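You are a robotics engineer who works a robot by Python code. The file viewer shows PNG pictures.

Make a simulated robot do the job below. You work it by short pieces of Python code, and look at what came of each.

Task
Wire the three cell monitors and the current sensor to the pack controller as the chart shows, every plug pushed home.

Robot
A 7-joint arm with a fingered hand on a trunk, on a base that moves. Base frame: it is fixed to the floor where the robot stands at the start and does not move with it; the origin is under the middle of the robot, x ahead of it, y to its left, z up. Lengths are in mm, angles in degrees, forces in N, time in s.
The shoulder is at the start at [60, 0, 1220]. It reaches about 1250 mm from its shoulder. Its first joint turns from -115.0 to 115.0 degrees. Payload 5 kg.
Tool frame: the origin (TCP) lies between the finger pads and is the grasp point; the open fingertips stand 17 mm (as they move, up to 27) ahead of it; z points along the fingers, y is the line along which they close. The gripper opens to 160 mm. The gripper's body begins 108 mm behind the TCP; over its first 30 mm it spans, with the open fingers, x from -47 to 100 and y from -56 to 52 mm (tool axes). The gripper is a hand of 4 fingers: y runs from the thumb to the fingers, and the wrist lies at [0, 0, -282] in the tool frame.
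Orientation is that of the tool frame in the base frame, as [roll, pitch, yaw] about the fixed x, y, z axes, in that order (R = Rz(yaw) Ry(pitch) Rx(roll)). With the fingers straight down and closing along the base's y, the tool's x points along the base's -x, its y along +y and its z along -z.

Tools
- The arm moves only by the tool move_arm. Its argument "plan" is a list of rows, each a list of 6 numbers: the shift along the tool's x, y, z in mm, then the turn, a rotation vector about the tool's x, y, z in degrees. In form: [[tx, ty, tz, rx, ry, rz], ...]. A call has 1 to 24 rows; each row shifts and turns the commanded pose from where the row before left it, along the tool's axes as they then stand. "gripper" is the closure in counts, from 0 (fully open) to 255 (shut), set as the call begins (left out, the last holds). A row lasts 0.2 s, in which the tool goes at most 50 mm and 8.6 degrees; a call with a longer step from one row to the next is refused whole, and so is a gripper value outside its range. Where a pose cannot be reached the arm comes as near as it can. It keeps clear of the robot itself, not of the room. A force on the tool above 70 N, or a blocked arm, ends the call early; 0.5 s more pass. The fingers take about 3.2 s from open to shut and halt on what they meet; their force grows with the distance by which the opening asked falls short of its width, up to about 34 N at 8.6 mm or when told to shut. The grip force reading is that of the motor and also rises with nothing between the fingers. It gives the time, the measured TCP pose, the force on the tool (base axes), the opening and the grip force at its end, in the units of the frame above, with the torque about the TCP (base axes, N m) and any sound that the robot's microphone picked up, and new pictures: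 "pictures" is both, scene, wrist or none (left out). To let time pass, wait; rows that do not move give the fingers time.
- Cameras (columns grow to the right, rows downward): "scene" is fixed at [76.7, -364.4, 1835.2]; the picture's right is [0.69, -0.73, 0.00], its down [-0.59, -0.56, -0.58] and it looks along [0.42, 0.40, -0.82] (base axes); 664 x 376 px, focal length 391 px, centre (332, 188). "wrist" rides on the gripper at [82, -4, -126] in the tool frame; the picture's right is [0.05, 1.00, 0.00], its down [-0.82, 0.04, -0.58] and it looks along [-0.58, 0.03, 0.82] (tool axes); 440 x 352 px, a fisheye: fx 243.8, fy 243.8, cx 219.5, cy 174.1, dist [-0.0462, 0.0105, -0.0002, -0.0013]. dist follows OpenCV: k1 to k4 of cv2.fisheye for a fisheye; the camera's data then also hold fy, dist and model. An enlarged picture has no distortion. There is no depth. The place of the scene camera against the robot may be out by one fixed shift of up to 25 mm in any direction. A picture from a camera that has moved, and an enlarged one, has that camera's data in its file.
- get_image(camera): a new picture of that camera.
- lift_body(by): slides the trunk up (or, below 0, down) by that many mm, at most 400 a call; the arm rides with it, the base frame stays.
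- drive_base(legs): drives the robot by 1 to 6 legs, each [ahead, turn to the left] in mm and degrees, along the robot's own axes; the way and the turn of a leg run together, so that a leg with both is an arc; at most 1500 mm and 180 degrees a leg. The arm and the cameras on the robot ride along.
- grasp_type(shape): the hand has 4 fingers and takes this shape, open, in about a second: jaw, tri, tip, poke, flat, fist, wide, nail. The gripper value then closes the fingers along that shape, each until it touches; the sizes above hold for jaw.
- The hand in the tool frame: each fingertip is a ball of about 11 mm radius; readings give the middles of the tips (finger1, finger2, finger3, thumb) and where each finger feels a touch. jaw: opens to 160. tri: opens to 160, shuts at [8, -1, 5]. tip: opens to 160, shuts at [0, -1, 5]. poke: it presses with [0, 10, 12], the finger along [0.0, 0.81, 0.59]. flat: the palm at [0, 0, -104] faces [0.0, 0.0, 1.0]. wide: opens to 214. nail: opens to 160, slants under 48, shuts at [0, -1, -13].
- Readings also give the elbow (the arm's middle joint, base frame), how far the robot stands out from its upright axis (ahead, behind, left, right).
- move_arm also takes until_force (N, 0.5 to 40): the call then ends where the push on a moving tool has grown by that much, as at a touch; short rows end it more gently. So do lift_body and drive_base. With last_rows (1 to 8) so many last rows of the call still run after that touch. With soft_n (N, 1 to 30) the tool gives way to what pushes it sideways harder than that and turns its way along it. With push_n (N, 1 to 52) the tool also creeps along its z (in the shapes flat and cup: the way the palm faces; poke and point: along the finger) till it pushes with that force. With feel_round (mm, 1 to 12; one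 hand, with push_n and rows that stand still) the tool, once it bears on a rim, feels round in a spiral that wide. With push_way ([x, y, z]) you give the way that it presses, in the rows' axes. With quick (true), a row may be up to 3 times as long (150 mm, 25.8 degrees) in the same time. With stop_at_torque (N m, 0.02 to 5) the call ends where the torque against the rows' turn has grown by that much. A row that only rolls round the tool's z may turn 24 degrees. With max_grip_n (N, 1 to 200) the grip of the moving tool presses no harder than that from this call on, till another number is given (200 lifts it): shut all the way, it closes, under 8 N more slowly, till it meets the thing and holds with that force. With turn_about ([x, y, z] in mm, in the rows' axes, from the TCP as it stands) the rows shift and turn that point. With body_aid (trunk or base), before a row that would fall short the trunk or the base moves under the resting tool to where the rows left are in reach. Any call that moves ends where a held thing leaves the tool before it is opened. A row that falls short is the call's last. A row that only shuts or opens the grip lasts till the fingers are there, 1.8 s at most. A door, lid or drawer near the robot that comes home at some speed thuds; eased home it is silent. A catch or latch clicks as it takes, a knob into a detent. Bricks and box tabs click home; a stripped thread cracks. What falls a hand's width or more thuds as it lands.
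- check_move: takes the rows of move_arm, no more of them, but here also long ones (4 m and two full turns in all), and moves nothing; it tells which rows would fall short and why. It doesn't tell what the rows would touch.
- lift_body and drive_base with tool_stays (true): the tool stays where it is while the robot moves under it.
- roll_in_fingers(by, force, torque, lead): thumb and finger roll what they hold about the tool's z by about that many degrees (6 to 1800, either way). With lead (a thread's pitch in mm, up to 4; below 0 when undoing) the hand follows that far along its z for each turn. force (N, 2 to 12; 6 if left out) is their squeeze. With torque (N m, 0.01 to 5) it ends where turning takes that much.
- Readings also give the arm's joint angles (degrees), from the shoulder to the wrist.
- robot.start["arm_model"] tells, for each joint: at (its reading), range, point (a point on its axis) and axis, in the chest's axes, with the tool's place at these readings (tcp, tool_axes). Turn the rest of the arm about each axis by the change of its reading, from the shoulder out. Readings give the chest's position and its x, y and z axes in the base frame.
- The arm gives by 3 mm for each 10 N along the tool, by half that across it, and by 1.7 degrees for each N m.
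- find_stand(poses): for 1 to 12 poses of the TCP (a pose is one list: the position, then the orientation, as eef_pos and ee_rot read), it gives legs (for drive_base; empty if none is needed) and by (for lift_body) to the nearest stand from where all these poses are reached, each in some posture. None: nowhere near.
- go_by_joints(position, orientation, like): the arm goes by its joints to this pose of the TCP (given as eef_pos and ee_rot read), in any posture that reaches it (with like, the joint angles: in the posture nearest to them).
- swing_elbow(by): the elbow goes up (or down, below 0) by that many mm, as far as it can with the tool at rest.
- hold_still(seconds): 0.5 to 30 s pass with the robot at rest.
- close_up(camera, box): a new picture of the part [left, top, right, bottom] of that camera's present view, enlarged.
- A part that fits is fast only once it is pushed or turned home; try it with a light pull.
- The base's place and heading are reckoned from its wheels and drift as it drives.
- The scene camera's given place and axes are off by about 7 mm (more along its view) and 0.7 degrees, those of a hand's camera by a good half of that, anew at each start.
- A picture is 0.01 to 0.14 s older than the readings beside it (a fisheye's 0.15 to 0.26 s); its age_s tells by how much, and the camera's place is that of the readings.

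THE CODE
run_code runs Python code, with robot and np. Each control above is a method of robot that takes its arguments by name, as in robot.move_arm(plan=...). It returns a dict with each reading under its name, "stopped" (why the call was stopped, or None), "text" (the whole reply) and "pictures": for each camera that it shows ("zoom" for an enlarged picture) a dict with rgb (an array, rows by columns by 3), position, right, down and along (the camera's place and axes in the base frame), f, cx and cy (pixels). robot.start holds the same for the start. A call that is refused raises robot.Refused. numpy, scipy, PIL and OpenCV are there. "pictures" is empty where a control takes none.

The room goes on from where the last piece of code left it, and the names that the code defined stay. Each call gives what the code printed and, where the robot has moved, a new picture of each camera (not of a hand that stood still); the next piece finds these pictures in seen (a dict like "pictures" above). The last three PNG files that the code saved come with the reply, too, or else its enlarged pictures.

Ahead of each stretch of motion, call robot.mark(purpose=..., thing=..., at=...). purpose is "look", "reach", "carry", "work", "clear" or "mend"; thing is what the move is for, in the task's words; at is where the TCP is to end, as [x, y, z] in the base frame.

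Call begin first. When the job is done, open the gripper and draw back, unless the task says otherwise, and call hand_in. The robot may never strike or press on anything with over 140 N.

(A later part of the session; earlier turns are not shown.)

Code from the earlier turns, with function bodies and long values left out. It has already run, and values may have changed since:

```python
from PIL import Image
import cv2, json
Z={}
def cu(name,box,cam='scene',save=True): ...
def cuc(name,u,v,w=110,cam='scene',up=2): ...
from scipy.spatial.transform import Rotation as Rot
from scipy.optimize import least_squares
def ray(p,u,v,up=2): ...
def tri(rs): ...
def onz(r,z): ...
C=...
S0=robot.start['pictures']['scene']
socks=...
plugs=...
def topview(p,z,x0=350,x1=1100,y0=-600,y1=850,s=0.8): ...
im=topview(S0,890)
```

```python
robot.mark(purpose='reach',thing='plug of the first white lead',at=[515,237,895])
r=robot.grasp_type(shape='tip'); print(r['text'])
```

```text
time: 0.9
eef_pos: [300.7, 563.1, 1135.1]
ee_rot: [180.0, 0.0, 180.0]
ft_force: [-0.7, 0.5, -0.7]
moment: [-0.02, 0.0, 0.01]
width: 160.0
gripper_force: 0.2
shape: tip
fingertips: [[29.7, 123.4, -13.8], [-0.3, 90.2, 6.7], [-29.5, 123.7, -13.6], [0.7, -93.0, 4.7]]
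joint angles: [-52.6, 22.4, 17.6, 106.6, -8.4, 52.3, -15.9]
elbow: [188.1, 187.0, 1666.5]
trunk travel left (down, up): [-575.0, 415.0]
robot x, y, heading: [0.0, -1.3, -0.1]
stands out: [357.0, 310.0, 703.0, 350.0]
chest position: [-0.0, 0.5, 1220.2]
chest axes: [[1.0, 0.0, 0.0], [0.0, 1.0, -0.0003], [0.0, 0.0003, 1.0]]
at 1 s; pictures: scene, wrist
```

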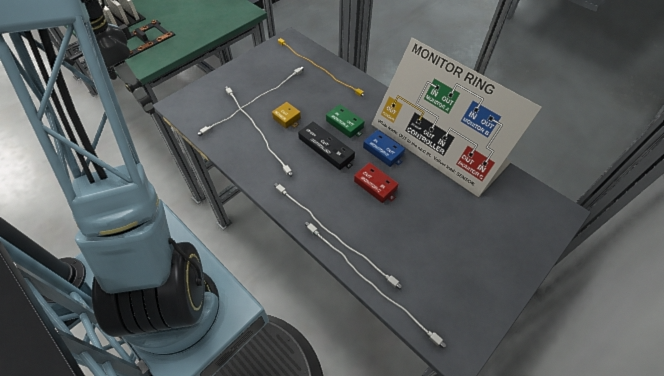

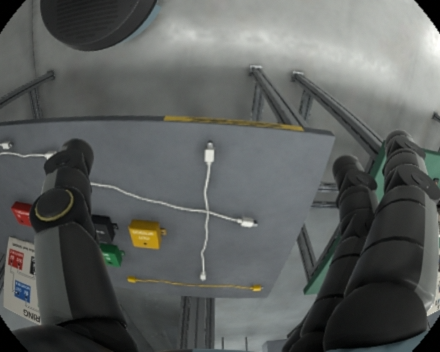

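```python
cu('base',[0,150,400,376]); cu('rightside',[400,190,664,376]); cuc('w7',110,80,200,'wrist')
r=robot.find_stand(poses=[[925,305,893,*Rot.from_matrix(np.array([[0,-.707,.707],[-1,0,0],[0,-.707,-.707]]).T).as_euler('xyz',degrees=True)]]); print(r['text'])
```

```text
base (376, 664, 3) {'position': array([  76.7, -364.4, 1835.2]), 'right': array([ 0.69, -0.73,  0.  ]), 'down': array([-0.59, -0.56, -0.58]), 'along': array([ 0.42,  0.4 , -0.82]), 'f': 649.7, 'cx': 551.1, 'cy': 63.9, 'age_s': 0.052}
rightside (376, 664, 3) {'position': array([  76.7, -364.4, 1835.2]), 'right': array([ 0.69, -0.73,  0.  ]), 'down': array([-0.59, -0.56, -0.58]), 'along': array([ 0.42,  0.4 , -0.82]), 'f': 791.2, 'cx': -7.1, 'cy': -4.0, 'age_s': 0.052}
w7 (440, 440, 3) 209.0 448.0 448.0
legs: [[0.0, 33.7], [270.4, 0.0], [0.0, -33.7]]
by: 0.0
at 1 s; pictures: scene, wrist, base.png, rightside.png, w7.png
```

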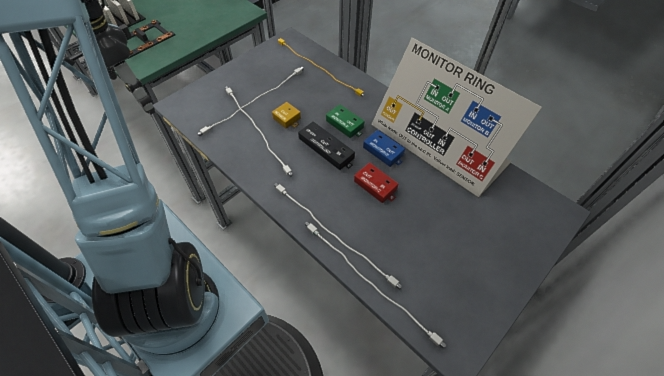

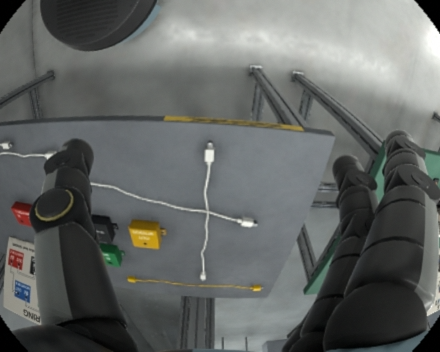

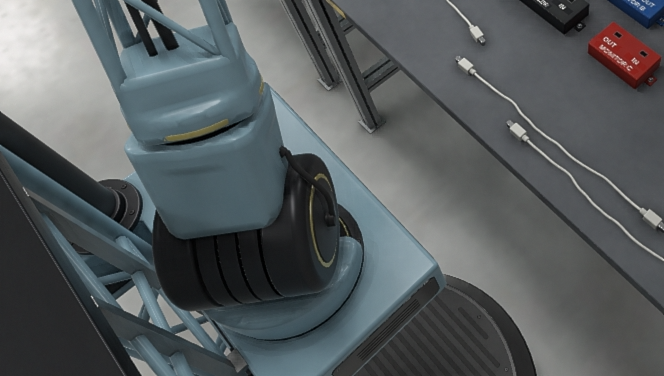

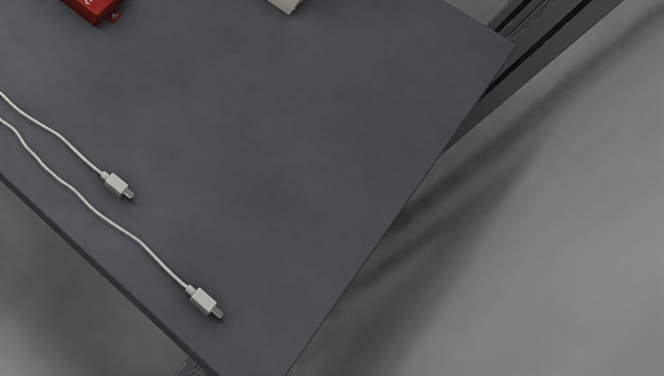

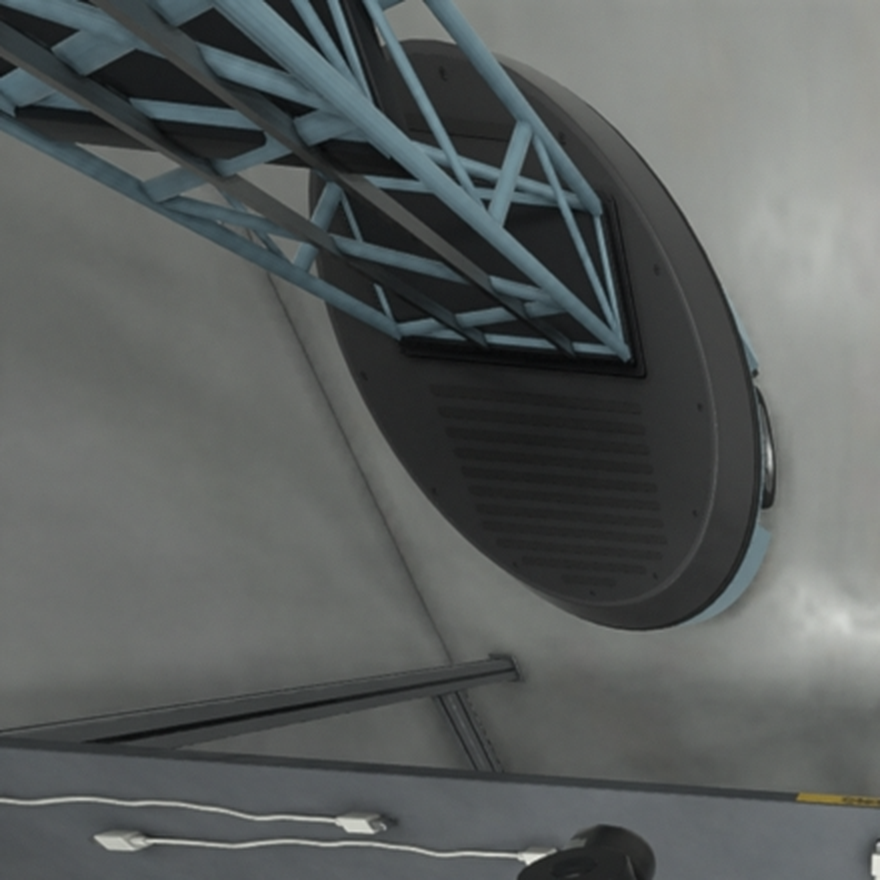

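```python
print('plate',onz(ray('base',272,85,1),1080),onz(ray('base',443,275,1),1080))
print('leg R',onz(ray('w7',510,667),0),'leg L',onz(ray('base',368,128,1),0),'base',[onz(ray('w7',*c),250) for c in [(590,605),(715,440),(430,500)]])
print('mast',[onz(ray('w7',*c),250) for c in [(640,375),(400,350)]])
# chart plane: side edge
a=np.array([838.2,-239.5,882]); b=np.array([1015.8,-241.7,882])
o,d=ray('chart',508,166,1); t=(-240.6-o[1])/d[1]; top=o+t*d; print('chart top',top)
AM=robot.start['arm_model']
q0=np.array(AM['at']); PT=np.array(AM['point']); AX=np.array(AM['axis']); AX/=np.linalg.norm(AX,axis=1)[:,None]; RNG=np.array(AM['range'])
R0=np.array(AM['tool_axes']).T; T0=np.array(AM['tcp'])
def fk(q,chest):
    R=np.eye(3);t=np.zeros(3);pts=[]
    for i in range(7):
        pts.append(R@PT[i]+t+chest)
        Ri=Rot.from_rotvec(AX[i]*np.radians(q[i]-q0[i])).as_matrix()
        t=R@(PT[i]-Ri@PT[i])+t; R=R@Ri
    return R@T0+t+chest,R@R0,pts
def ik(p,R,chest,like,w=1e-2):
    def f(q):
        pp,RR,_=fk(q,chest)
        return np.r_[pp-p,Rot.from_matrix(RR@R.T).as_rotvec()*300,(q-like)*w]
    s=least_squares(f,np.clip(like,RNG[:,0]+.1,RNG[:,1]-.1),bounds=(RNG[:,0],RNG[:,1]))
    return s.x,np.linalg.norm(s.fun[:6])
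def Rz(a): return Rot.from_euler('z',a,degrees=True).as_matrix()
def Rx(a): return Rot.from_euler('x',a,degrees=True).as_matrix()
def Ry(a): return Rot.from_euler('y',a,degrees=True).as_matrix()
def ori(psi,lean,roll=0):
    # tool x (camera side) at azimuth psi; lean>0: fingers point toward psi (camera high); roll>0 raises the spare fingers
    return Rz(psi)@Rx(-roll)@Ry(-lean)@np.diag([1,-1,-1.])
R=ori(-90,55,6); print(R, R@np.array([-30,123,-20]))
for dx in (0,100,130):
  ch=np.array([dx,0,1220.])
  for n,p,R in [('Yn',[925,305,893],ori(-90,45,4)),('Yn55',[925,305,893],ori(-90,55,6)),('P1',[450,197,893],ori(90,55,6)),('P2',[455,-217,893],ori(-90,55,0)),('Bout',[795,46,930],ori(-90,-35)),('Cin',[675,-20,930],ori(-90,-35)),('Ain',[800,275,930],ori(90,-35))]:
    q,e=ik(np.array(p),R,ch,np.array([0,40,0,80,0,50,-90.])); print(dx,n,q.round(0),round(e,1))
```

```text
plate [ 171.39  259.5  1080.  ] [ 160.98 -112.53 1080.  ]
leg R [ 415.03 -462.1     0.  ] leg L [427.51 781.97   0.  ] base [array([256.72, -48.91, 250.  ]), array([ 14.95, 244.18, 250.  ]), array([ 115.  , -275.81,  250.  ])]
mast [array([-50.72, 140.22, 250.  ]), array([ -57.54, -221.64,  250.  ])]
chart top [ 996.16 -240.6  1130.29]
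[[ 0.09 -0.99 -0.06]
 [-0.57 -0.   -0.82]
 [ 0.81  0.1  -0.57]] [-123.7    33.59   -0.17]
0 Yn [ -30.   92.    6.   10.  -44.   99. -152.] 42.7
0 Yn55 [ -31.   94.    7.   10.  -53.  102. -153.] 61.0
0 P1 [  10.   49.    5.  140.   95.   52. -109.] 0.0
0 P2 [-10.  49.  -8. 138. -91.  49. -82.] 0.0
0 Bout [  44.   70.   58.   89.  -25.   48. -172.] 0.0
0 Cin [  59.   67.   61.  107.  -30.   43. -172.] 0.0
0 Ain [-48.  68. -35.  64.   2.  70.  27.] 0.0
100 Yn [ -35.   80.   -6.   38.  -29.   92. -143.] 0.0
100 Yn55 [ -37.   92.  -15.   16.  -28.  106. -150.] 0.0
100 P1 [   8.   53.    0.  147.   96.   57. -120.] 26.5
100 P2 [ -1.  52.   2. 147. -98.  58. -69.] 13.9
100 Bout [  51.   64.   57.  106.  -24.   38. -172.] 0.0
100 Cin [  67.   62.   61.  121.  -31.   36. -172.] 0.0
100 Ain [-59.  63. -40.  83.   6.  62.  27.] 0.0
130 Yn [ -35.   75.   -4.   48.  -31.   88. -138.] 0.0
130 Yn55 [ -38.   83.   -9.   37.  -32.   99. -143.] 0.0
130 P1 [  14.   56.    5.  147.   93.   52. -122.] 44.9
130 P2 [  2.  54.   6. 147. -96.  62. -68.] 32.9
130 Bout [  53.   62.   57.  111.  -24.   36. -172.] 0.0
130 Cin [  69.   61.   60.  125.  -31.   34. -172.] 0.0
130 Ain [-62.  61. -42.  88.   7.  60.  27.] 0.0
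at 1 s; pictures: none, as the robot has not moved
```

```python
robot.mark(purpose='reach',thing='plug of the yellow lead',at=[925,305,895])
r=robot.drive_base(legs=[[125,0]]); print(r['text']); last=r
Z['S1']=r['pictures']['scene']; print({k:v for k,v in Z['S1'].items() if k!='rgb'})
```

```text
time: 2.4
eef_pos: [426.7, 563.0, 1136.2]
ee_rot: [180.0, -0.1, 179.9]
ft_force: [0.8, 0.4, 0.1]
moment: [0.0, 0.04, 0.0]
width: 160.0
gripper_force: 0.1
shape: tip
fingertips: [[30.2, 122.0, -12.7], [-0.3, 90.2, 6.7], [-30.2, 121.5, -13.0], [0.7, -93.0, 4.7]]
joint angles: [-52.6, 22.4, 17.6, 106.6, -8.4, 52.3, -15.9]
elbow: [313.0, 190.6, 1665.7]
trunk travel left (down, up): [-575.0, 415.0]
robot x, y, heading: [123.4, 1.2, -0.0]
stands out: [358.0, 310.0, 701.0, 350.0]
chest position: [124.7, -0.3, 1219.7]
chest axes: [[1.0, -0.0013, -0.0006], [0.0013, 1.0, -0.0003], [0.0006, 0.0003, 1.0]]
{'position': array([  76.7, -364.4, 1835.2]), 'right': array([ 0.69, -0.73,  0.  ]), 'down': array([-0.59, -0.56, -0.58]), 'along': array([ 0.42,  0.4 , -0.82]), 'f': 391.4, 'cx': 332.0, 'cy': 188.0, 'age_s': 0.048}
at 2 s; pictures: scene, wrist
```

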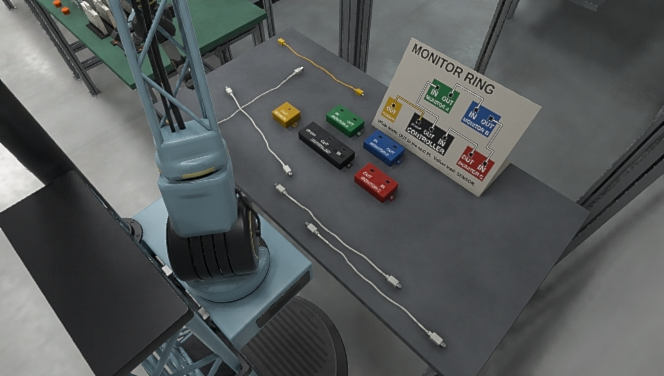

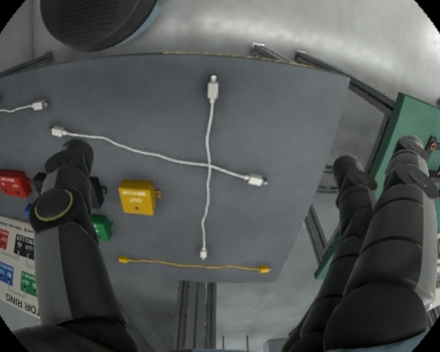

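```python
import os
print(os.cpu_count())
from scipy.interpolate import CubicSpline, PchipInterpolator
from scipy.spatial.transform import Slerp, RotationSpline
def pose(r=None):
    r=r or last
    return np.array(r['eef_pos'],float),Rot.from_euler('xyz',r['ee_rot'],degrees=True).as_matrix()
def brief(r):
    print({k:r[k] for k in r if k in('time','eef_pos','ee_rot','ft_force','moment','width','gripper_force','fingertips','joint angles','elbow','stopped')})
    ex=[l for l in r['text'].split('\n') if l.split(':')[0] not in ('time','eef_pos','ee_rot','ft_force','moment','width','gripper_force','fingertips','joint angles','elbow','shape','trunk travel left (down, up)','robot x, y, heading','stands out','chest position','chest axes')]
    if ex: print(' | '.join(ex))
def rows_from(poses,start=None):
    p,R=start or pose(); rows=[]
    for p2,R2 in poses:
        rows.append([*(R.T@(p2-p)),*np.degrees(Rot.from_matrix(R.T@R2).as_rotvec())]); p,R=p2,R2
    return [[float(x) for x in r] for r in rows]
def path(wps,vmax=45,wmax=8.0,start=None,n=None,ease=True):
    # smooth path through waypoints [(p,R),...] -> list of poses
    p0,R0_=start or pose()
    P=[p0]+[np.array(w[0],float) for w in wps]; Rs=[R0_]+[w[1] for w in wps]
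    seg=[max(np.linalg.norm(P[i+1]-P[i])/vmax,np.degrees(Rot.from_matrix(Rs[i].T@Rs[i+1]).magnitude())/wmax,.3) for i in range(len(P)-1)]
    s=np.r_[0,np.cumsum(seg)]
    fp=PchipInterpolator(s,np.array(P)) if len(P)>2 else (lambda t:np.array([P[0]+(P[1]-P[0])*x/s[-1] for x in t]))
    sl=Slerp(s,Rot.from_matrix(np.array(Rs)))
    t=np.linspace(0,s[-1],600); pp=fp(t); rr=sl(t)
    c=np.r_[0,np.cumsum(np.maximum(np.linalg.norm(np.diff(pp,axis=0),axis=1)/vmax,np.degrees((rr[:-1].inv()*rr[1:]).magnitude())/wmax)+1e-9)]
    L=c[-1]
    N=n or max(2,int(np.ceil(L+(1 if ease else 0))))
    w=np.ones(N)
    if ease and N>=3: w[0]=.6;w[-1]=.4
    u=np.cumsum(w)/w.sum()*L
    tt=np.clip(np.interp(u,c,t),0,s[-1])
    return list(zip(fp(tt),sl(tt).as_matrix()))
def check(poses,start=None):
    rows=rows_from(poses,start)
    if len(rows)>24:
        idx=np.unique(np.linspace(0,len(poses)-1,24).round().astype(int)); rows=rows_from([poses[i] for i in idx],start)
    r=robot.check_move(plan=rows); print(r['text']); return r
def run(poses,quiet=False,**kw):
    global last
    rows=rows_from(poses)
    k=int(np.ceil(len(rows)/24)); m=int(np.ceil(len(rows)/k))
    for i in range(0,len(rows),m):
        last=robot.move_arm(plan=rows[i:i+m],**kw)
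        if last['stopped']: break
    if not quiet: brief(last)
    p,R=pose(); print('err',(p-poses[-1][0]).round(1),np.degrees(Rot.from_matrix(R@poses[-1][1].T).as_rotvec()).round(2))
    return last
def fish(p,X):
    d=np.array(X,float)-p['position']; x,y,z=d@p['right'],d@p['down'],d@p['along']
    if 'dist' not in p: return p['cx']+p['f']*x/z,p['cy']+p['f']*y/z
    r=np.hypot(x,y); th=np.arctan2(r,z); k=p['dist']; td=th*(1+k[0]*th**2+k[1]*th**4+k[2]*th**6+k[3]*th**8)
    return p['cx']+p['f']*td*x/max(r,1e-9),p['cy']+p['f']*td*y/max(r,1e-9)
def zoom(name,X,w=70,cam='wrist',up=2,save=True):
    p=robot.get_image(camera=cam)['pictures'][cam]; u,v=fish(p,X)
    W,H=(440,352) if cam=='wrist' else (664,376); h=w if cam=='wrist' else w*376/664
    u=min(max(u,w/2),W-w/2); v=min(max(v,h/2),H-h/2)
    z=robot.close_up(camera=cam,box=[u-w/2,v-h/2,u+w/2,v+h/2])['pictures']['zoom']
    z['tool']=pose(); z['cam']=cam; Z[name]=z
    if save:
        im=Image.fromarray(z['rgb']); im.resize((im.width*up,im.height*up),Image.LANCZOS).save(name+'.png')
    return z
zoom('v1_S',[682,404,913],90); zoom('v1_Yn',[925,305,895],70); zoom('v1_L',[608,640,895],70)
for n,X in [('M',[510,232,895]),('N',[438,552,895]),('F',[855,545,895]),('Yf',[932,720,895]),('P1',[450,195,895])]: zoom('v1_'+n,X,70,save=False)
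# high-res scene mosaics of the untouched layout
for n,X in [('S',[688,410,913]),('Cs',[685,282,913]),('Kout',[683,220,913]),('Kin',[682,158,913]),('Cout',[679,40,913]),('Cin',[678,-20,913]),('Ain',[804,278,913]),('Aout',[803,218,913]),('Bin',[800,109,913]),('Bout',[799,48,913])]: zoom('sc_'+n,X,100,'scene',save=False)
w=robot.get_image(camera='wrist')['pictures']['wrist']; p,R=pose()
print(R.T@(w['position']-p),[R.T@w[k] for k in('right','down','along')])
```

```text
2
[  81.11   -5.34 -124.76] [array([0.05, 1.  , 0.  ]), array([-0.81,  0.04, -0.58]), array([-0.58,  0.03,  0.82])]
at 2 s; pictures: v1_S.png, v1_Yn.png, v1_L.png
```

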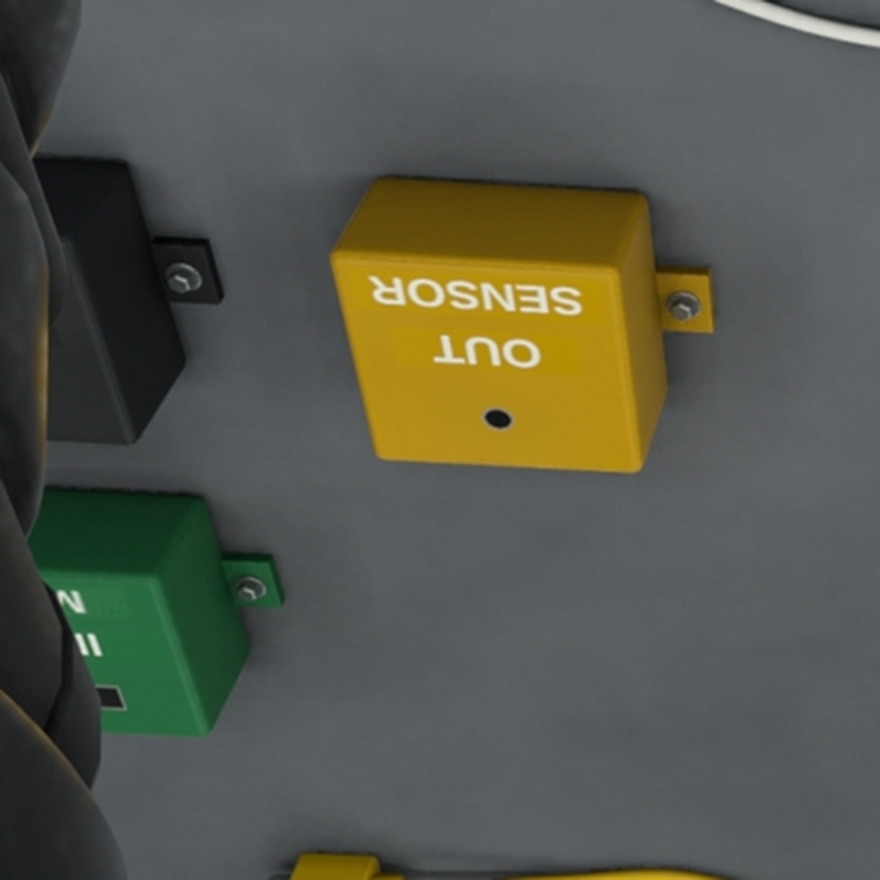

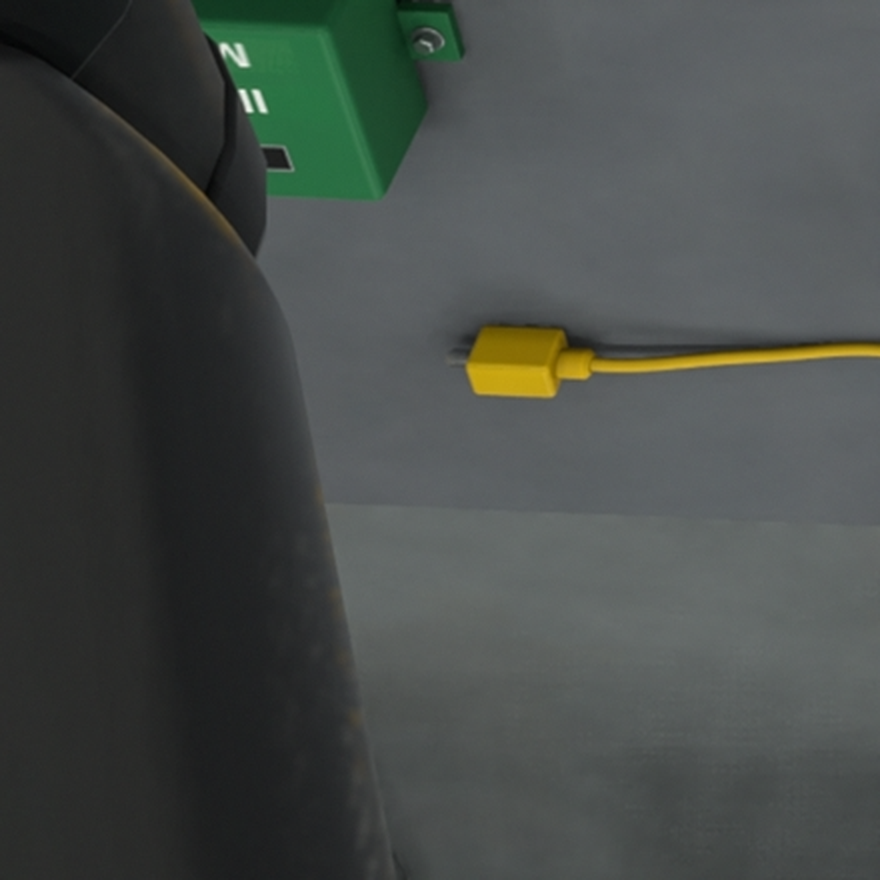

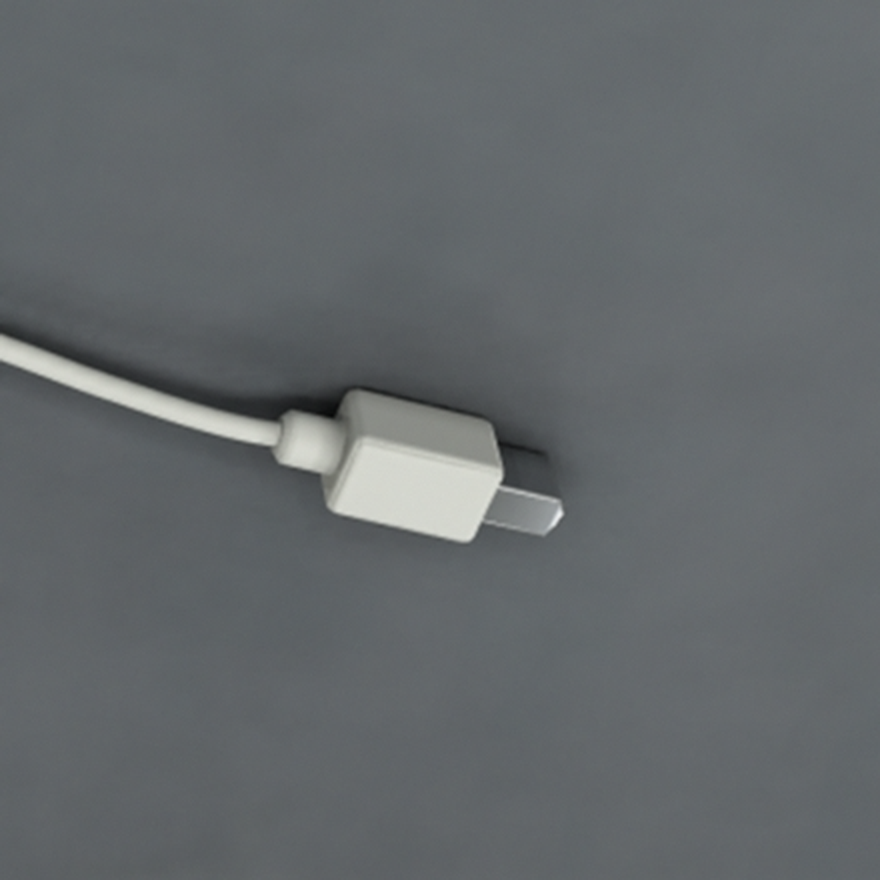

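```python
W1_=(np.array([770,400,1075.]),ori(-110,38,3)); W2_=(np.array([922,335,965.]),ori(-91,47,4))
ps=path([W1_]); print(len(ps))
check(path([W1_,W2_,(np.array([925,303,893.]),ori(-91,47,4))]))
run(ps,gripper=200)
w=robot.get_image(camera='wrist')['pictures']['wrist']; p,R=pose()
print(R.T@(w['position']-p),[R.T@w[k] for k in('right','down','along')])
```

```text
11
every row is in reach
fingertips at the last pose, as now bent (base frame): [[805.0, 294.0, 932.0], [835.0, 299.0, 895.0], [803.0, 335.0, 889.0], [1018.0, 298.0, 884.0]]
{'stopped': None, 'time': 5.1, 'eef_pos': [768.7, 400.4, 1071.7], 'ee_rot': [176.1, -38.0, -107.8], 'ft_force': [-0.7, 0.4, -0.6], 'moment': [-0.01, 0.0, 0.01], 'width': 32.9, 'gripper_force': 0.0, 'fingertips': [[29.8, 120.5, -10.0], [0.2, 16.8, 4.2], [-29.4, 119.7, -10.8], [0.3, -30.7, 2.3]], 'joint angles': [-29.7, 56.9, 21.9, 62.5, -29.5, 101.1, -108.3], 'elbow': [559.8, 234.8, 1460.4]}
joints allow a turn about the tool's z of: [330.0, -70.0]
err [-1.3  0.4 -3.3] [-0.04  0.09 -0.2 ]
[  82.18   -5.45 -126.3 ] [array([ 0.05,  1.  , -0.  ]), array([-0.82,  0.04, -0.58]), array([-0.58,  0.03,  0.82])]
at 5 s; pictures: scene, wrist
```

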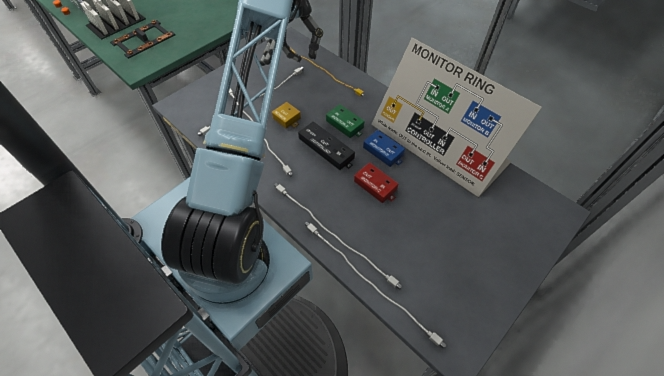

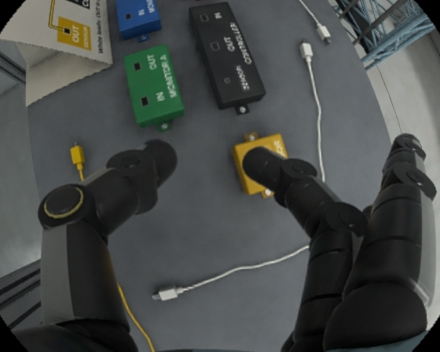

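```python
SOCK0={'S':[682,404,913],'Cs':[680,277,913],'Kout':[678,215,913],'Kin':[677,153,913],'Cout':[674,36,913],'Cin':[673,-24,913],'Ain':[798,274,913],'Aout':[797,214,913],'Bin':[795,105,913],'Bout':[794,44,913]}
for n in ['Cs','Kout','Kin','Ain','Aout','Bin']: zoom('v2_'+n,SOCK0[n],70,save=False)
zoom('v2_F',[855,545,895],70,save=False); zoom('v2_M',[510,232,895],70,save=False)
p,R=pose(); zoom('v2_tips',p+R@[0,-7,3],190)
zoom('v2_Yn',[925,303,895],60)
zoom('v2_box',[740,260,913],150)
```

```text
at 5 s; pictures: v2_tips.png, v2_Yn.png, v2_box.png
```

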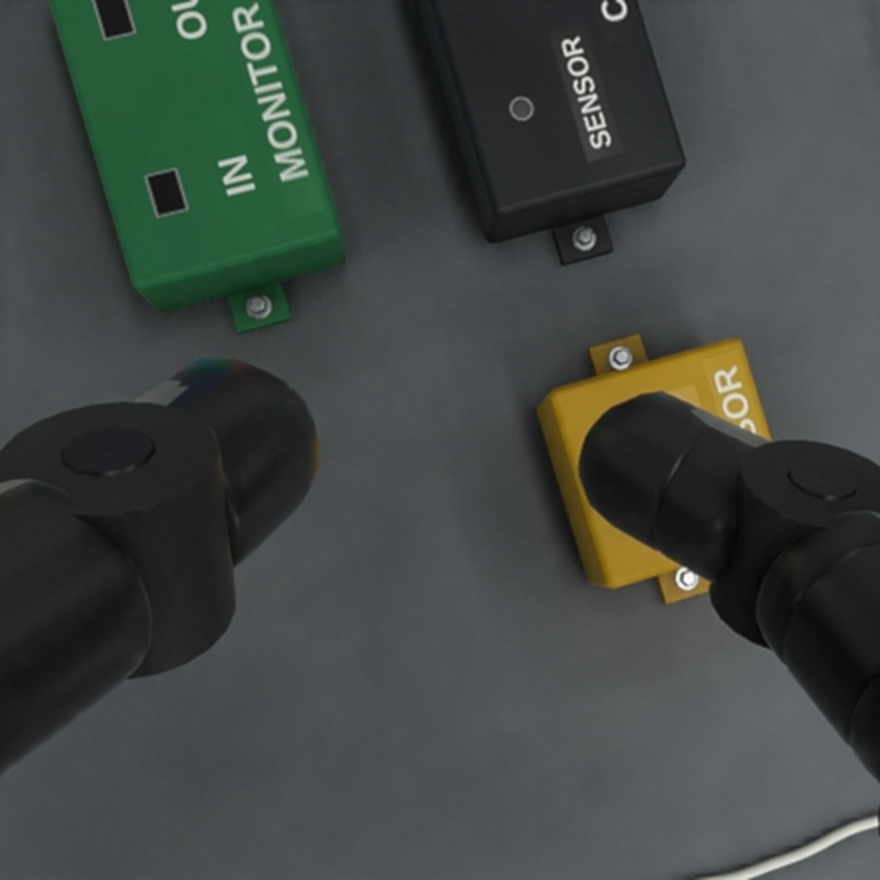

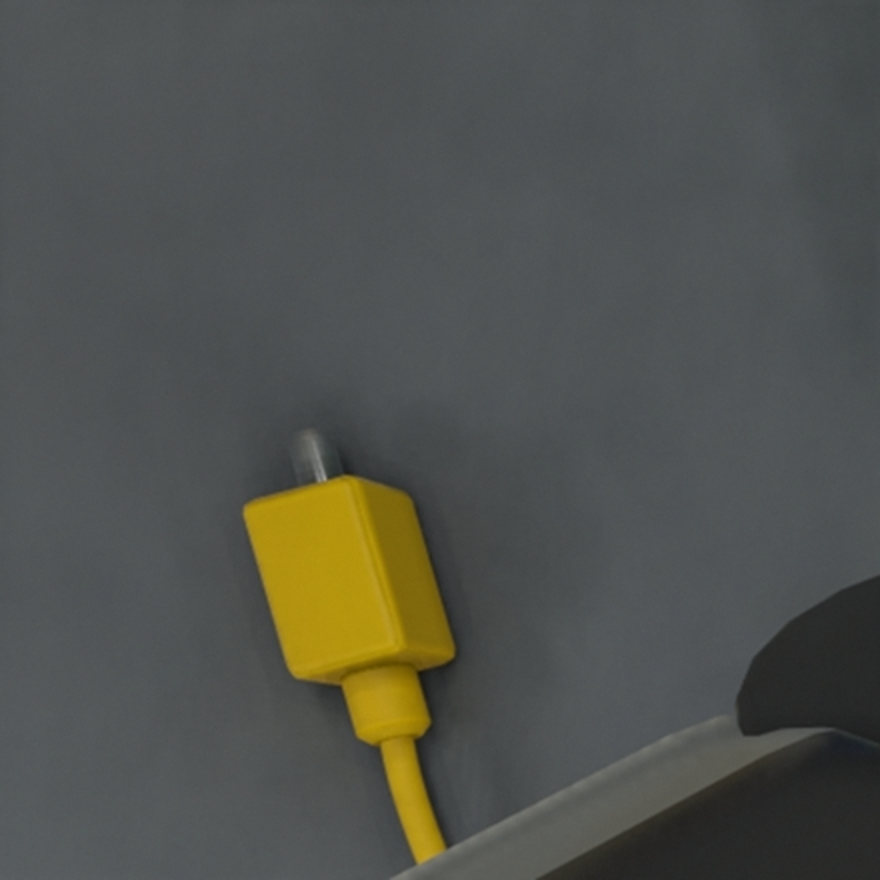

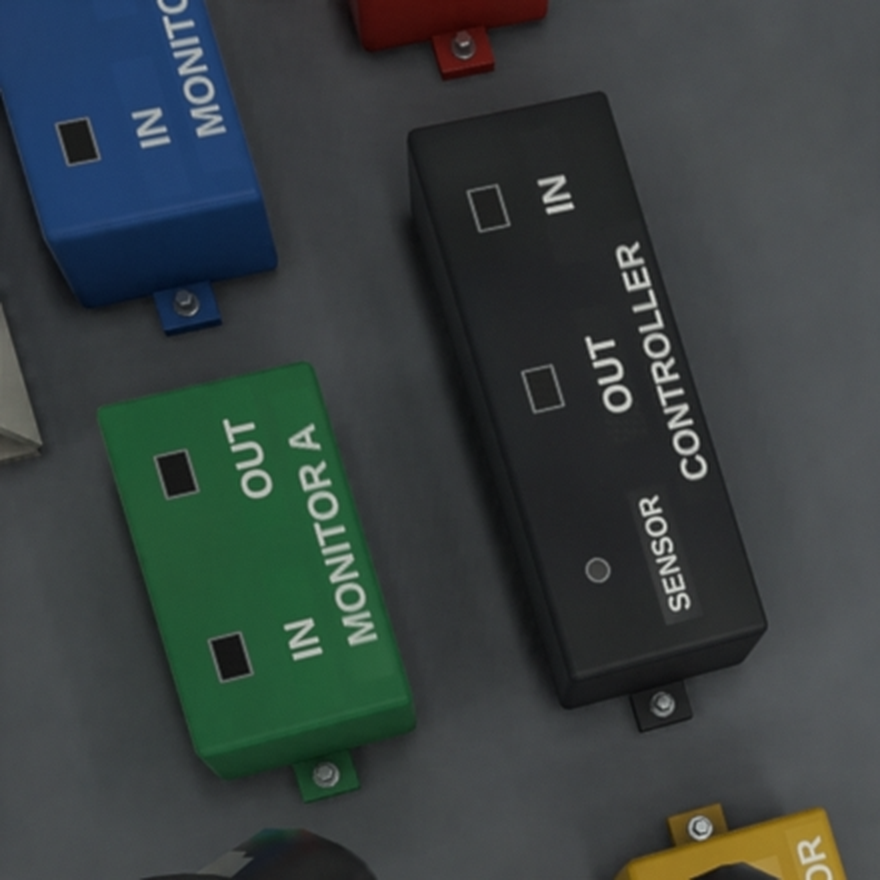

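```python
g=robot.get_image(camera='wrist'); print(g['text']); w=g['pictures']['wrist']; print(w['position'])
def proj(p,X):
    d=np.asarray(X,float)-p['position']; z=d@p['along']
    return np.stack([p['cx']+p['f']*(d@p['right'])/z,p['cy']+p['f']*(d@p['down'])/z],-1)
def warp(p,c,half=15,res=0.1,ex=(1,0,0),ey=(0,1,0)):
    t=np.arange(-half,half+1e-6,res); A,B=np.meshgrid(t,t,indexing='ij')
    P=np.array(c)+A[...,None]*np.array(ex)+B[...,None]*np.array(ey); uv=proj(p,P)-.5
    return cv2.remap(p['rgb'],uv[...,0].astype('f4'),uv[...,1].astype('f4'),cv2.INTER_CUBIC),t
from scipy.ndimage import map_coordinates, gaussian_filter
from scipy.optimize import minimize
def findsock(name,c,round_,half=16,show=None):
    p=Z[name]; im,t=warp(p,c,half+9,0.2); g=im.astype(float).min(2)
    g=gaussian_filter(g,1.0)-gaussian_filter(g,4)
    def pts(a,b,th,sx,sy):
        if round_:
            an=np.linspace(0,2*np.pi,60,endpoint=False); q=np.c_[np.cos(an),np.sin(an)]*sx
        else:
            s=np.linspace(-.85,.85,15); o=np.ones(15); q=np.r_[np.c_[s,o],np.c_[s,-o],np.c_[o,s],np.c_[-o,s]]*[sx,sy]
        return q@np.array([[np.cos(th),np.sin(th)],[-np.sin(th),np.cos(th)]])+[a,b]
    def sc(x):
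        v=map_coordinates(g,((pts(*x)-t[0])/.2).T,order=1); return -np.mean(np.sign(v)*np.sqrt(np.abs(v)+1)-np.sign(v))
    s0=(3.5,3.5) if round_ else (4.7,6.6)
    best=min(((sc((a,b,0,*s0)),a,b) for a in np.arange(-half,half,.5) for b in np.arange(-half,half,.5)))
    x=np.array([best[1],best[2],0,*s0])
    r=minimize(sc,x,method='Nelder-Mead',options=dict(initial_simplex=np.r_[[x],x+np.diag([.2,.2,.02,.2,.2])],xatol=1e-3,fatol=1e-4)); x=r.x
    X=np.array(c,float)+[x[0],x[1],0]
    if show is not None:
        im=im.copy()
        for a,b in pts(*x)[::3]: cv2.circle(im,(int(round((b-t[0])/.2)),int(round((a-t[0])/.2))),0,(255,0,255),-1)
        show.append(im)
    print(name,X,'th %.1f size %.2f %.2f score %.1f'%(np.degrees(x[2]),x[3]*2,x[4]*2,-r.fun))
    return proj(p,X)
OBS=[];sh=[]
for n in SOCK0: OBS.append(('scene',n,'sc_'+n,findsock('sc_'+n,SOCK0[n],n in('S','Cs'),show=sh)))
for n in ['Cs','Kout','Kin','Ain','Aout','Bin']: OBS.append(('v2',n,'v2_'+n,findsock('v2_'+n,SOCK0[n],n in('S','Cs'),show=sh)))
OBS.append(('v1','S','v1_S',findsock('v1_S',SOCK0['S'],True,show=sh)))
for n in ['S','Ain']: OBS.append(('v0',n,'w3',findsock('w3',SOCK0[n],n=='S',show=sh)))
def sheet(ims,fn='sheet.png',cols=5):
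    ims=list(ims)+[np.zeros_like(ims[0])]*((-len(ims))%cols)
    Image.fromarray(np.vstack([np.hstack(ims[i:i+cols]) for i in range(0,len(ims),cols)])).save(fn)
sheet(sh)
p,R=pose()
for uv in [(320,447),(580,468),(215,357),(655,392)]:
    o,d=ray('v2_tips',*uv); o=R.T@(o-p); d=R.T@d; print(o+d*(3-o[2])/d[2])
```

```text
taken
[ 785.9  408.1 1221.3]
sc_S [687.74 409.9  913.  ] th -3.0 size 7.41 7.96 score 3.3
sc_Cs [684.55 281.39 913.  ] th 2.8 size 7.19 6.73 score 4.4
sc_Kout [683.18 219.41 913.  ] th -1.2 size 9.82 13.73 score 5.0
sc_Kin [681.7  157.43 913.  ] th -0.0 size 9.80 13.66 score 5.1
sc_Cout [678.9  39.8 913. ] th -0.0 size 9.80 13.60 score 4.9
sc_Cin [677.5 -19.8 913. ] th -0.0 size 9.80 13.60 score 4.9
sc_Ain [804.37 278.04 913.  ] th -1.2 size 9.89 13.84 score 4.2
sc_Aout [803.   218.01 913.  ] th -1.4 size 9.85 13.80 score 4.4
sc_Bin [800.21 108.1  913.  ] th -1.1 size 9.82 13.75 score 4.5
sc_Bout [798.7  48.2 913. ] th -0.0 size 9.80 13.60 score 4.6
v2_Cs [684.   273.67 913.  ] th -1.5 size 7.37 7.62 score 2.9
v2_Kout [665.94 206.35 913.  ] th -0.1 size 8.29 13.90 score 3.9
v2_Kin [682.02 151.65 913.  ] th 2.5 size 9.66 14.71 score 1.5
v2_Ain [784.02 270.85 913.  ] th -3.8 size 9.26 12.30 score 2.6
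v2_Aout [799.1  212.19 913.  ] th -6.2 size 7.42 10.64 score 2.5
v2_Bin [780.64 105.21 913.  ] th 1.0 size 9.27 12.82 score 2.4
v1_S [686.37 404.57 913.  ] th 2.1 size 7.16 7.05 score 4.0
w3 [678.89 403.4  913.  ] th 0.6 size 7.36 7.05 score 2.8
w3 [792.22 274.53 913.  ] th -1.4 size 9.77 13.38 score 2.3
[  0.45 -27.49   3.  ]
[-1.42 13.44  3.  ]
[ 15.28 -42.12   3.  ]
[12.72 23.27  3.  ]
at 5 s; pictures: sheet.png
```

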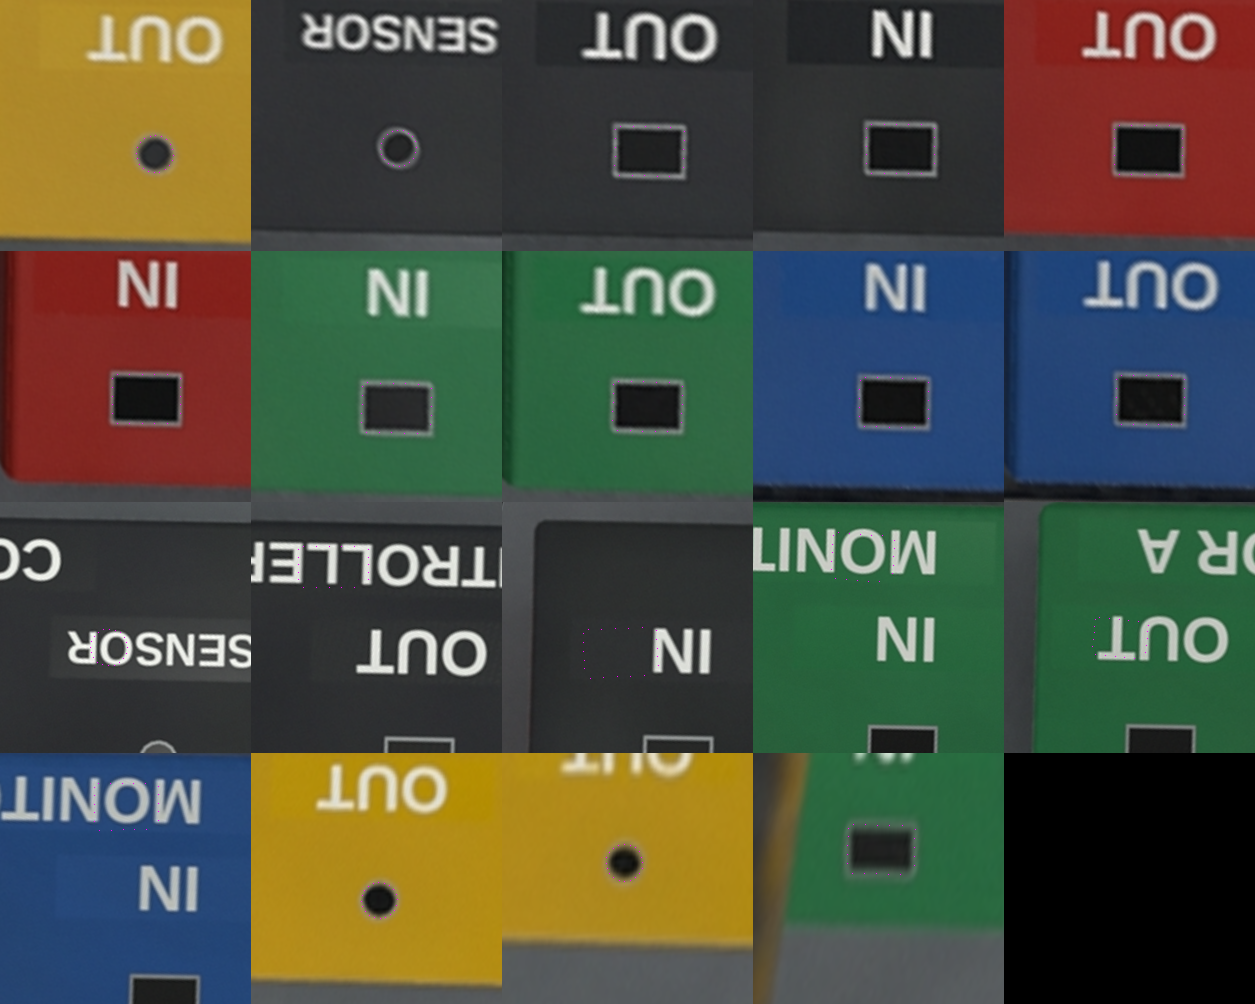

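```python
OBS=[o for o in OBS if o[0]!='v2']; sh=[]
for n in ['Cs','Kout','Kin','Ain','Aout','Bin']: OBS.append(('v2',n,'v2_'+n,findsock('v2_'+n,np.array(SOCK0[n])+[26,5,0],n in('S','Cs'),half=8,show=sh)))
sheet(sh,cols=6)
def corr(p,x,tool=False):
    # apply mount correction x (3 shift in camera axes, 3 rot deg in camera axes)
    B=np.c_[p['right'],p['down'],p['along']]; B2=B@Rot.from_rotvec(np.radians(x[3:6])).as_matrix()
    q=dict(p); q['position']=p['position']+B@x[:3]; q['right'],q['down'],q['along']=B2.T; return q
def BA(verbose=True):
    global CW,CS,SOCK,VIEWERR
    names=list(SOCK0); views=sorted({o[0] for o in OBS if o[0]!='scene'})
    def unpack(x):
        return x[:6],x[6:12],{n:np.r_[x[13+2*i:15+2*i],x[12]] for i,n in enumerate(names)},{v:x[33+6*i:39+6*i] for i,v in enumerate(views)}
    def f(x):
        cw,cs,S,ve=unpack(x); r=[]
        for v,n,zn,uv in OBS:
            p=corr(Z[zn],cs) if v=='scene' else corr(Z[zn],cw+ve[v])
            dist=(S[n]-p['position'])@p['along']
            r+=list((proj(p,S[n])-uv)*dist/p['f']/(0.15 if v!='v0' else .4))
        r+=list(cw/[2.5,2.5,4,.3,.3,.3])+list(cs/[15,15,18,.6,.6,.6])
        for v in views: r+=list(ve[v]/(np.array([.4,.4,.4,.04,.04,.04])*(5 if v=='v0' else 1)))
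        return np.array(r)
    x0=np.r_[np.zeros(12),900,np.array([SOCK0[n][:2] for n in names]).ravel(),np.zeros(6*len(views))]
    s=least_squares(f,x0,loss='soft_l1',f_scale=2); CW,CS,SOCK,VIEWERR=unpack(s.x)
    sd=np.sqrt(np.diag(np.linalg.inv(s.jac.T@s.jac)))
    if verbose:
        print('cost',s.cost,'CW',CW,'sd',sd[:6]); print('CS',CS,'z',s.x[12],'sd',sd[12],sd[13:15])
        print({k:v[:2].round(1).tolist() for k,v in SOCK.items()}); print({k:v.round(2).tolist() for k,v in VIEWERR.items()})
        print('maxres',np.abs(s.fun[:2*len(OBS)]).max())
BA()
im=Image.open('v2_tips.png'); im=np.array(im); p,R=pose()
for t in last['fingertips']:
    X=p+R@t; uv=proj(Z['v2_tips'],X)*2; rad=11/((X-Z['v2_tips']['position'])@Z['v2_tips']['along'])*Z['v2_tips']['f']*2
    cv2.circle(im,tuple(int(a) for a in uv),int(rad),(255,0,0),1)
Image.fromarray(im).save('ov.png')
```

```text
v2_Cs [706.42 283.56 913.  ] th 0.3 size 6.91 7.21 score 5.9
v2_Kout [705.13 223.49 913.  ] th -1.3 size 9.53 13.31 score 6.0
v2_Kin [703.86 163.05 913.  ] th -1.4 size 9.52 13.31 score 6.0
v2_Ain [822.74 278.78 913.  ] th -1.3 size 9.54 13.32 score 5.7
v2_Aout [821.61 220.16 913.  ] th -1.4 size 9.50 13.33 score 5.5
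v2_Bin [819.44 112.76 913.  ] th -1.4 size 9.56 13.39 score 5.2
cost 5.372915542312711 CW [ 2.65 -1.41  2.51 -0.15  0.64 -0.26] sd [2.28 2.13 3.7  0.15 0.21 0.24]
CS [  4.95 -12.44  -0.7   -0.72   0.27  -0.1 ] z 898.8281723539737 sd 3.390702232184887 [1.33 2.31]
{'S': [699.8, 408.3], 'Cs': [697.5, 279.8], 'Kout': [696.5, 217.6], 'Kin': [695.5, 155.2], 'Cout': [693.3, 36.7], 'Cin': [692.3, -23.6], 'Ain': [818.2, 275.8], 'Aout': [817.2, 215.4], 'Bin': [815.3, 105.0], 'Bout': [814.3, 44.7]}
{'v0': [0.82, 0.69, -0.56, -0.12, -0.01, 0.0], 'v1': [0.03, 0.0, 0.01, -0.0, 0.0, -0.0], 'v2': [-0.0, -0.07, 0.04, 0.0, 0.01, -0.0]}
maxres 0.4157265974637888
at 5 s; pictures: sheet.png, ov.png
```

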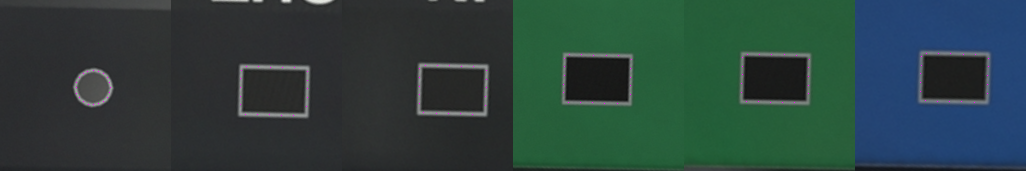

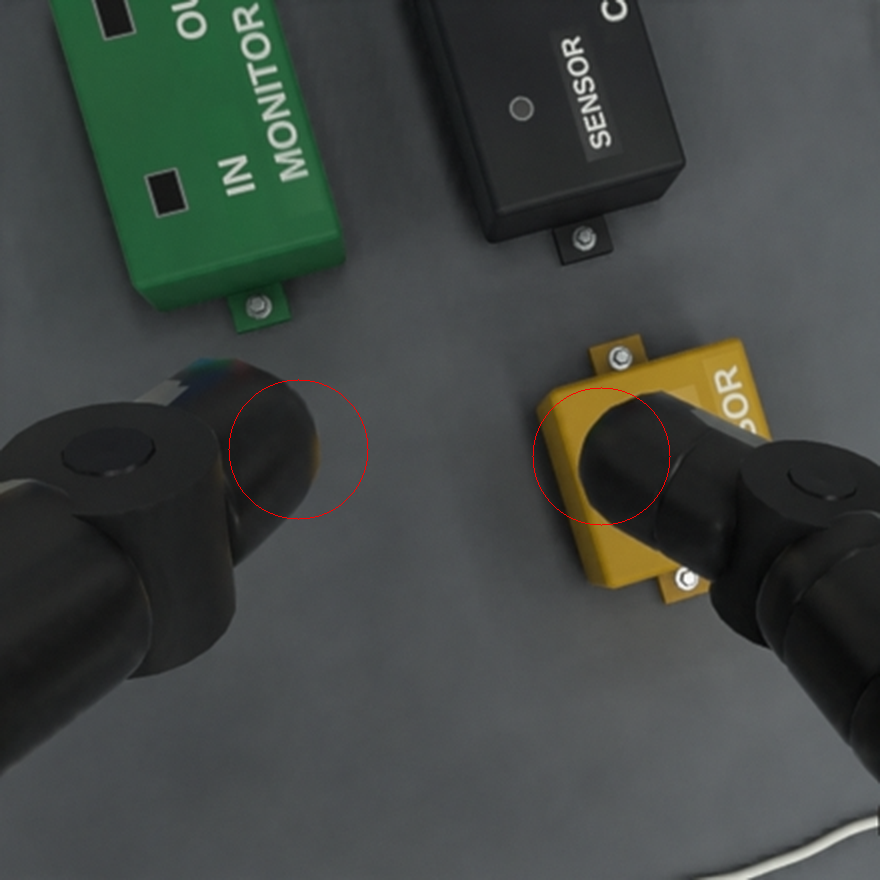

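```python
r=robot.check_move(plan=[[0,0,0,0,0,0]]); print(r); p,R=pose()
w=robot.get_image(camera='wrist')['pictures']['wrist']; print(w['position'],w['age_s'])
im=cv2.resize(w['rgb'],None,fx=3,fy=3,interpolation=cv2.INTER_CUBIC)
for t in last['fingertips']:
    X=p+R@t; uv=np.array(fish(w,X))*3+1; rad=11/np.linalg.norm(X-w['position'])*w['f']*3
    cv2.circle(im,tuple(int(a) for a in uv),int(rad),(255,0,0),1)
Image.fromarray(im).save('ov.png')
w=robot.start['pictures']['wrist']; p0,R0s=pose(robot.start)
im=cv2.resize(w['rgb'],None,fx=3,fy=3,interpolation=cv2.INTER_CUBIC)
for t in robot.start['fingertips']:
    X=p0+R0s@t; uv=np.array(fish(w,X))*3+1; rad=11/np.linalg.norm(X-w['position'])*w['f']*3
    cv2.circle(im,tuple(int(a) for a in uv),int(rad),(255,0,0),1)
Image.fromarray(im).save('ov0.png')
zoom('hand',p+R@[0,0,-40],110,'scene')
```

```text
{'stopped': None, 'text': 'every row is in reach\nfingertips at the last pose, as now bent (base frame): [[652.0, 424.0, 1108.0], [752.0, 403.0, 1073.0], [667.0, 469.0, 1071.0], [797.0, 388.0, 1071.0]]', 'every row is in reach': '', 'fingertips at the last pose, as now bent (base frame)': [[652.0, 424.0, 1108.0], [752.0, 403.0, 1073.0], [667.0, 469.0, 1071.0], [797.0, 388.0, 1071.0]], 'pictures': {}}
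[ 785.9  408.1 1221.3] 0.235
at 5 s; pictures: scene, wrist, ov.png, ov0.png, hand.png
```

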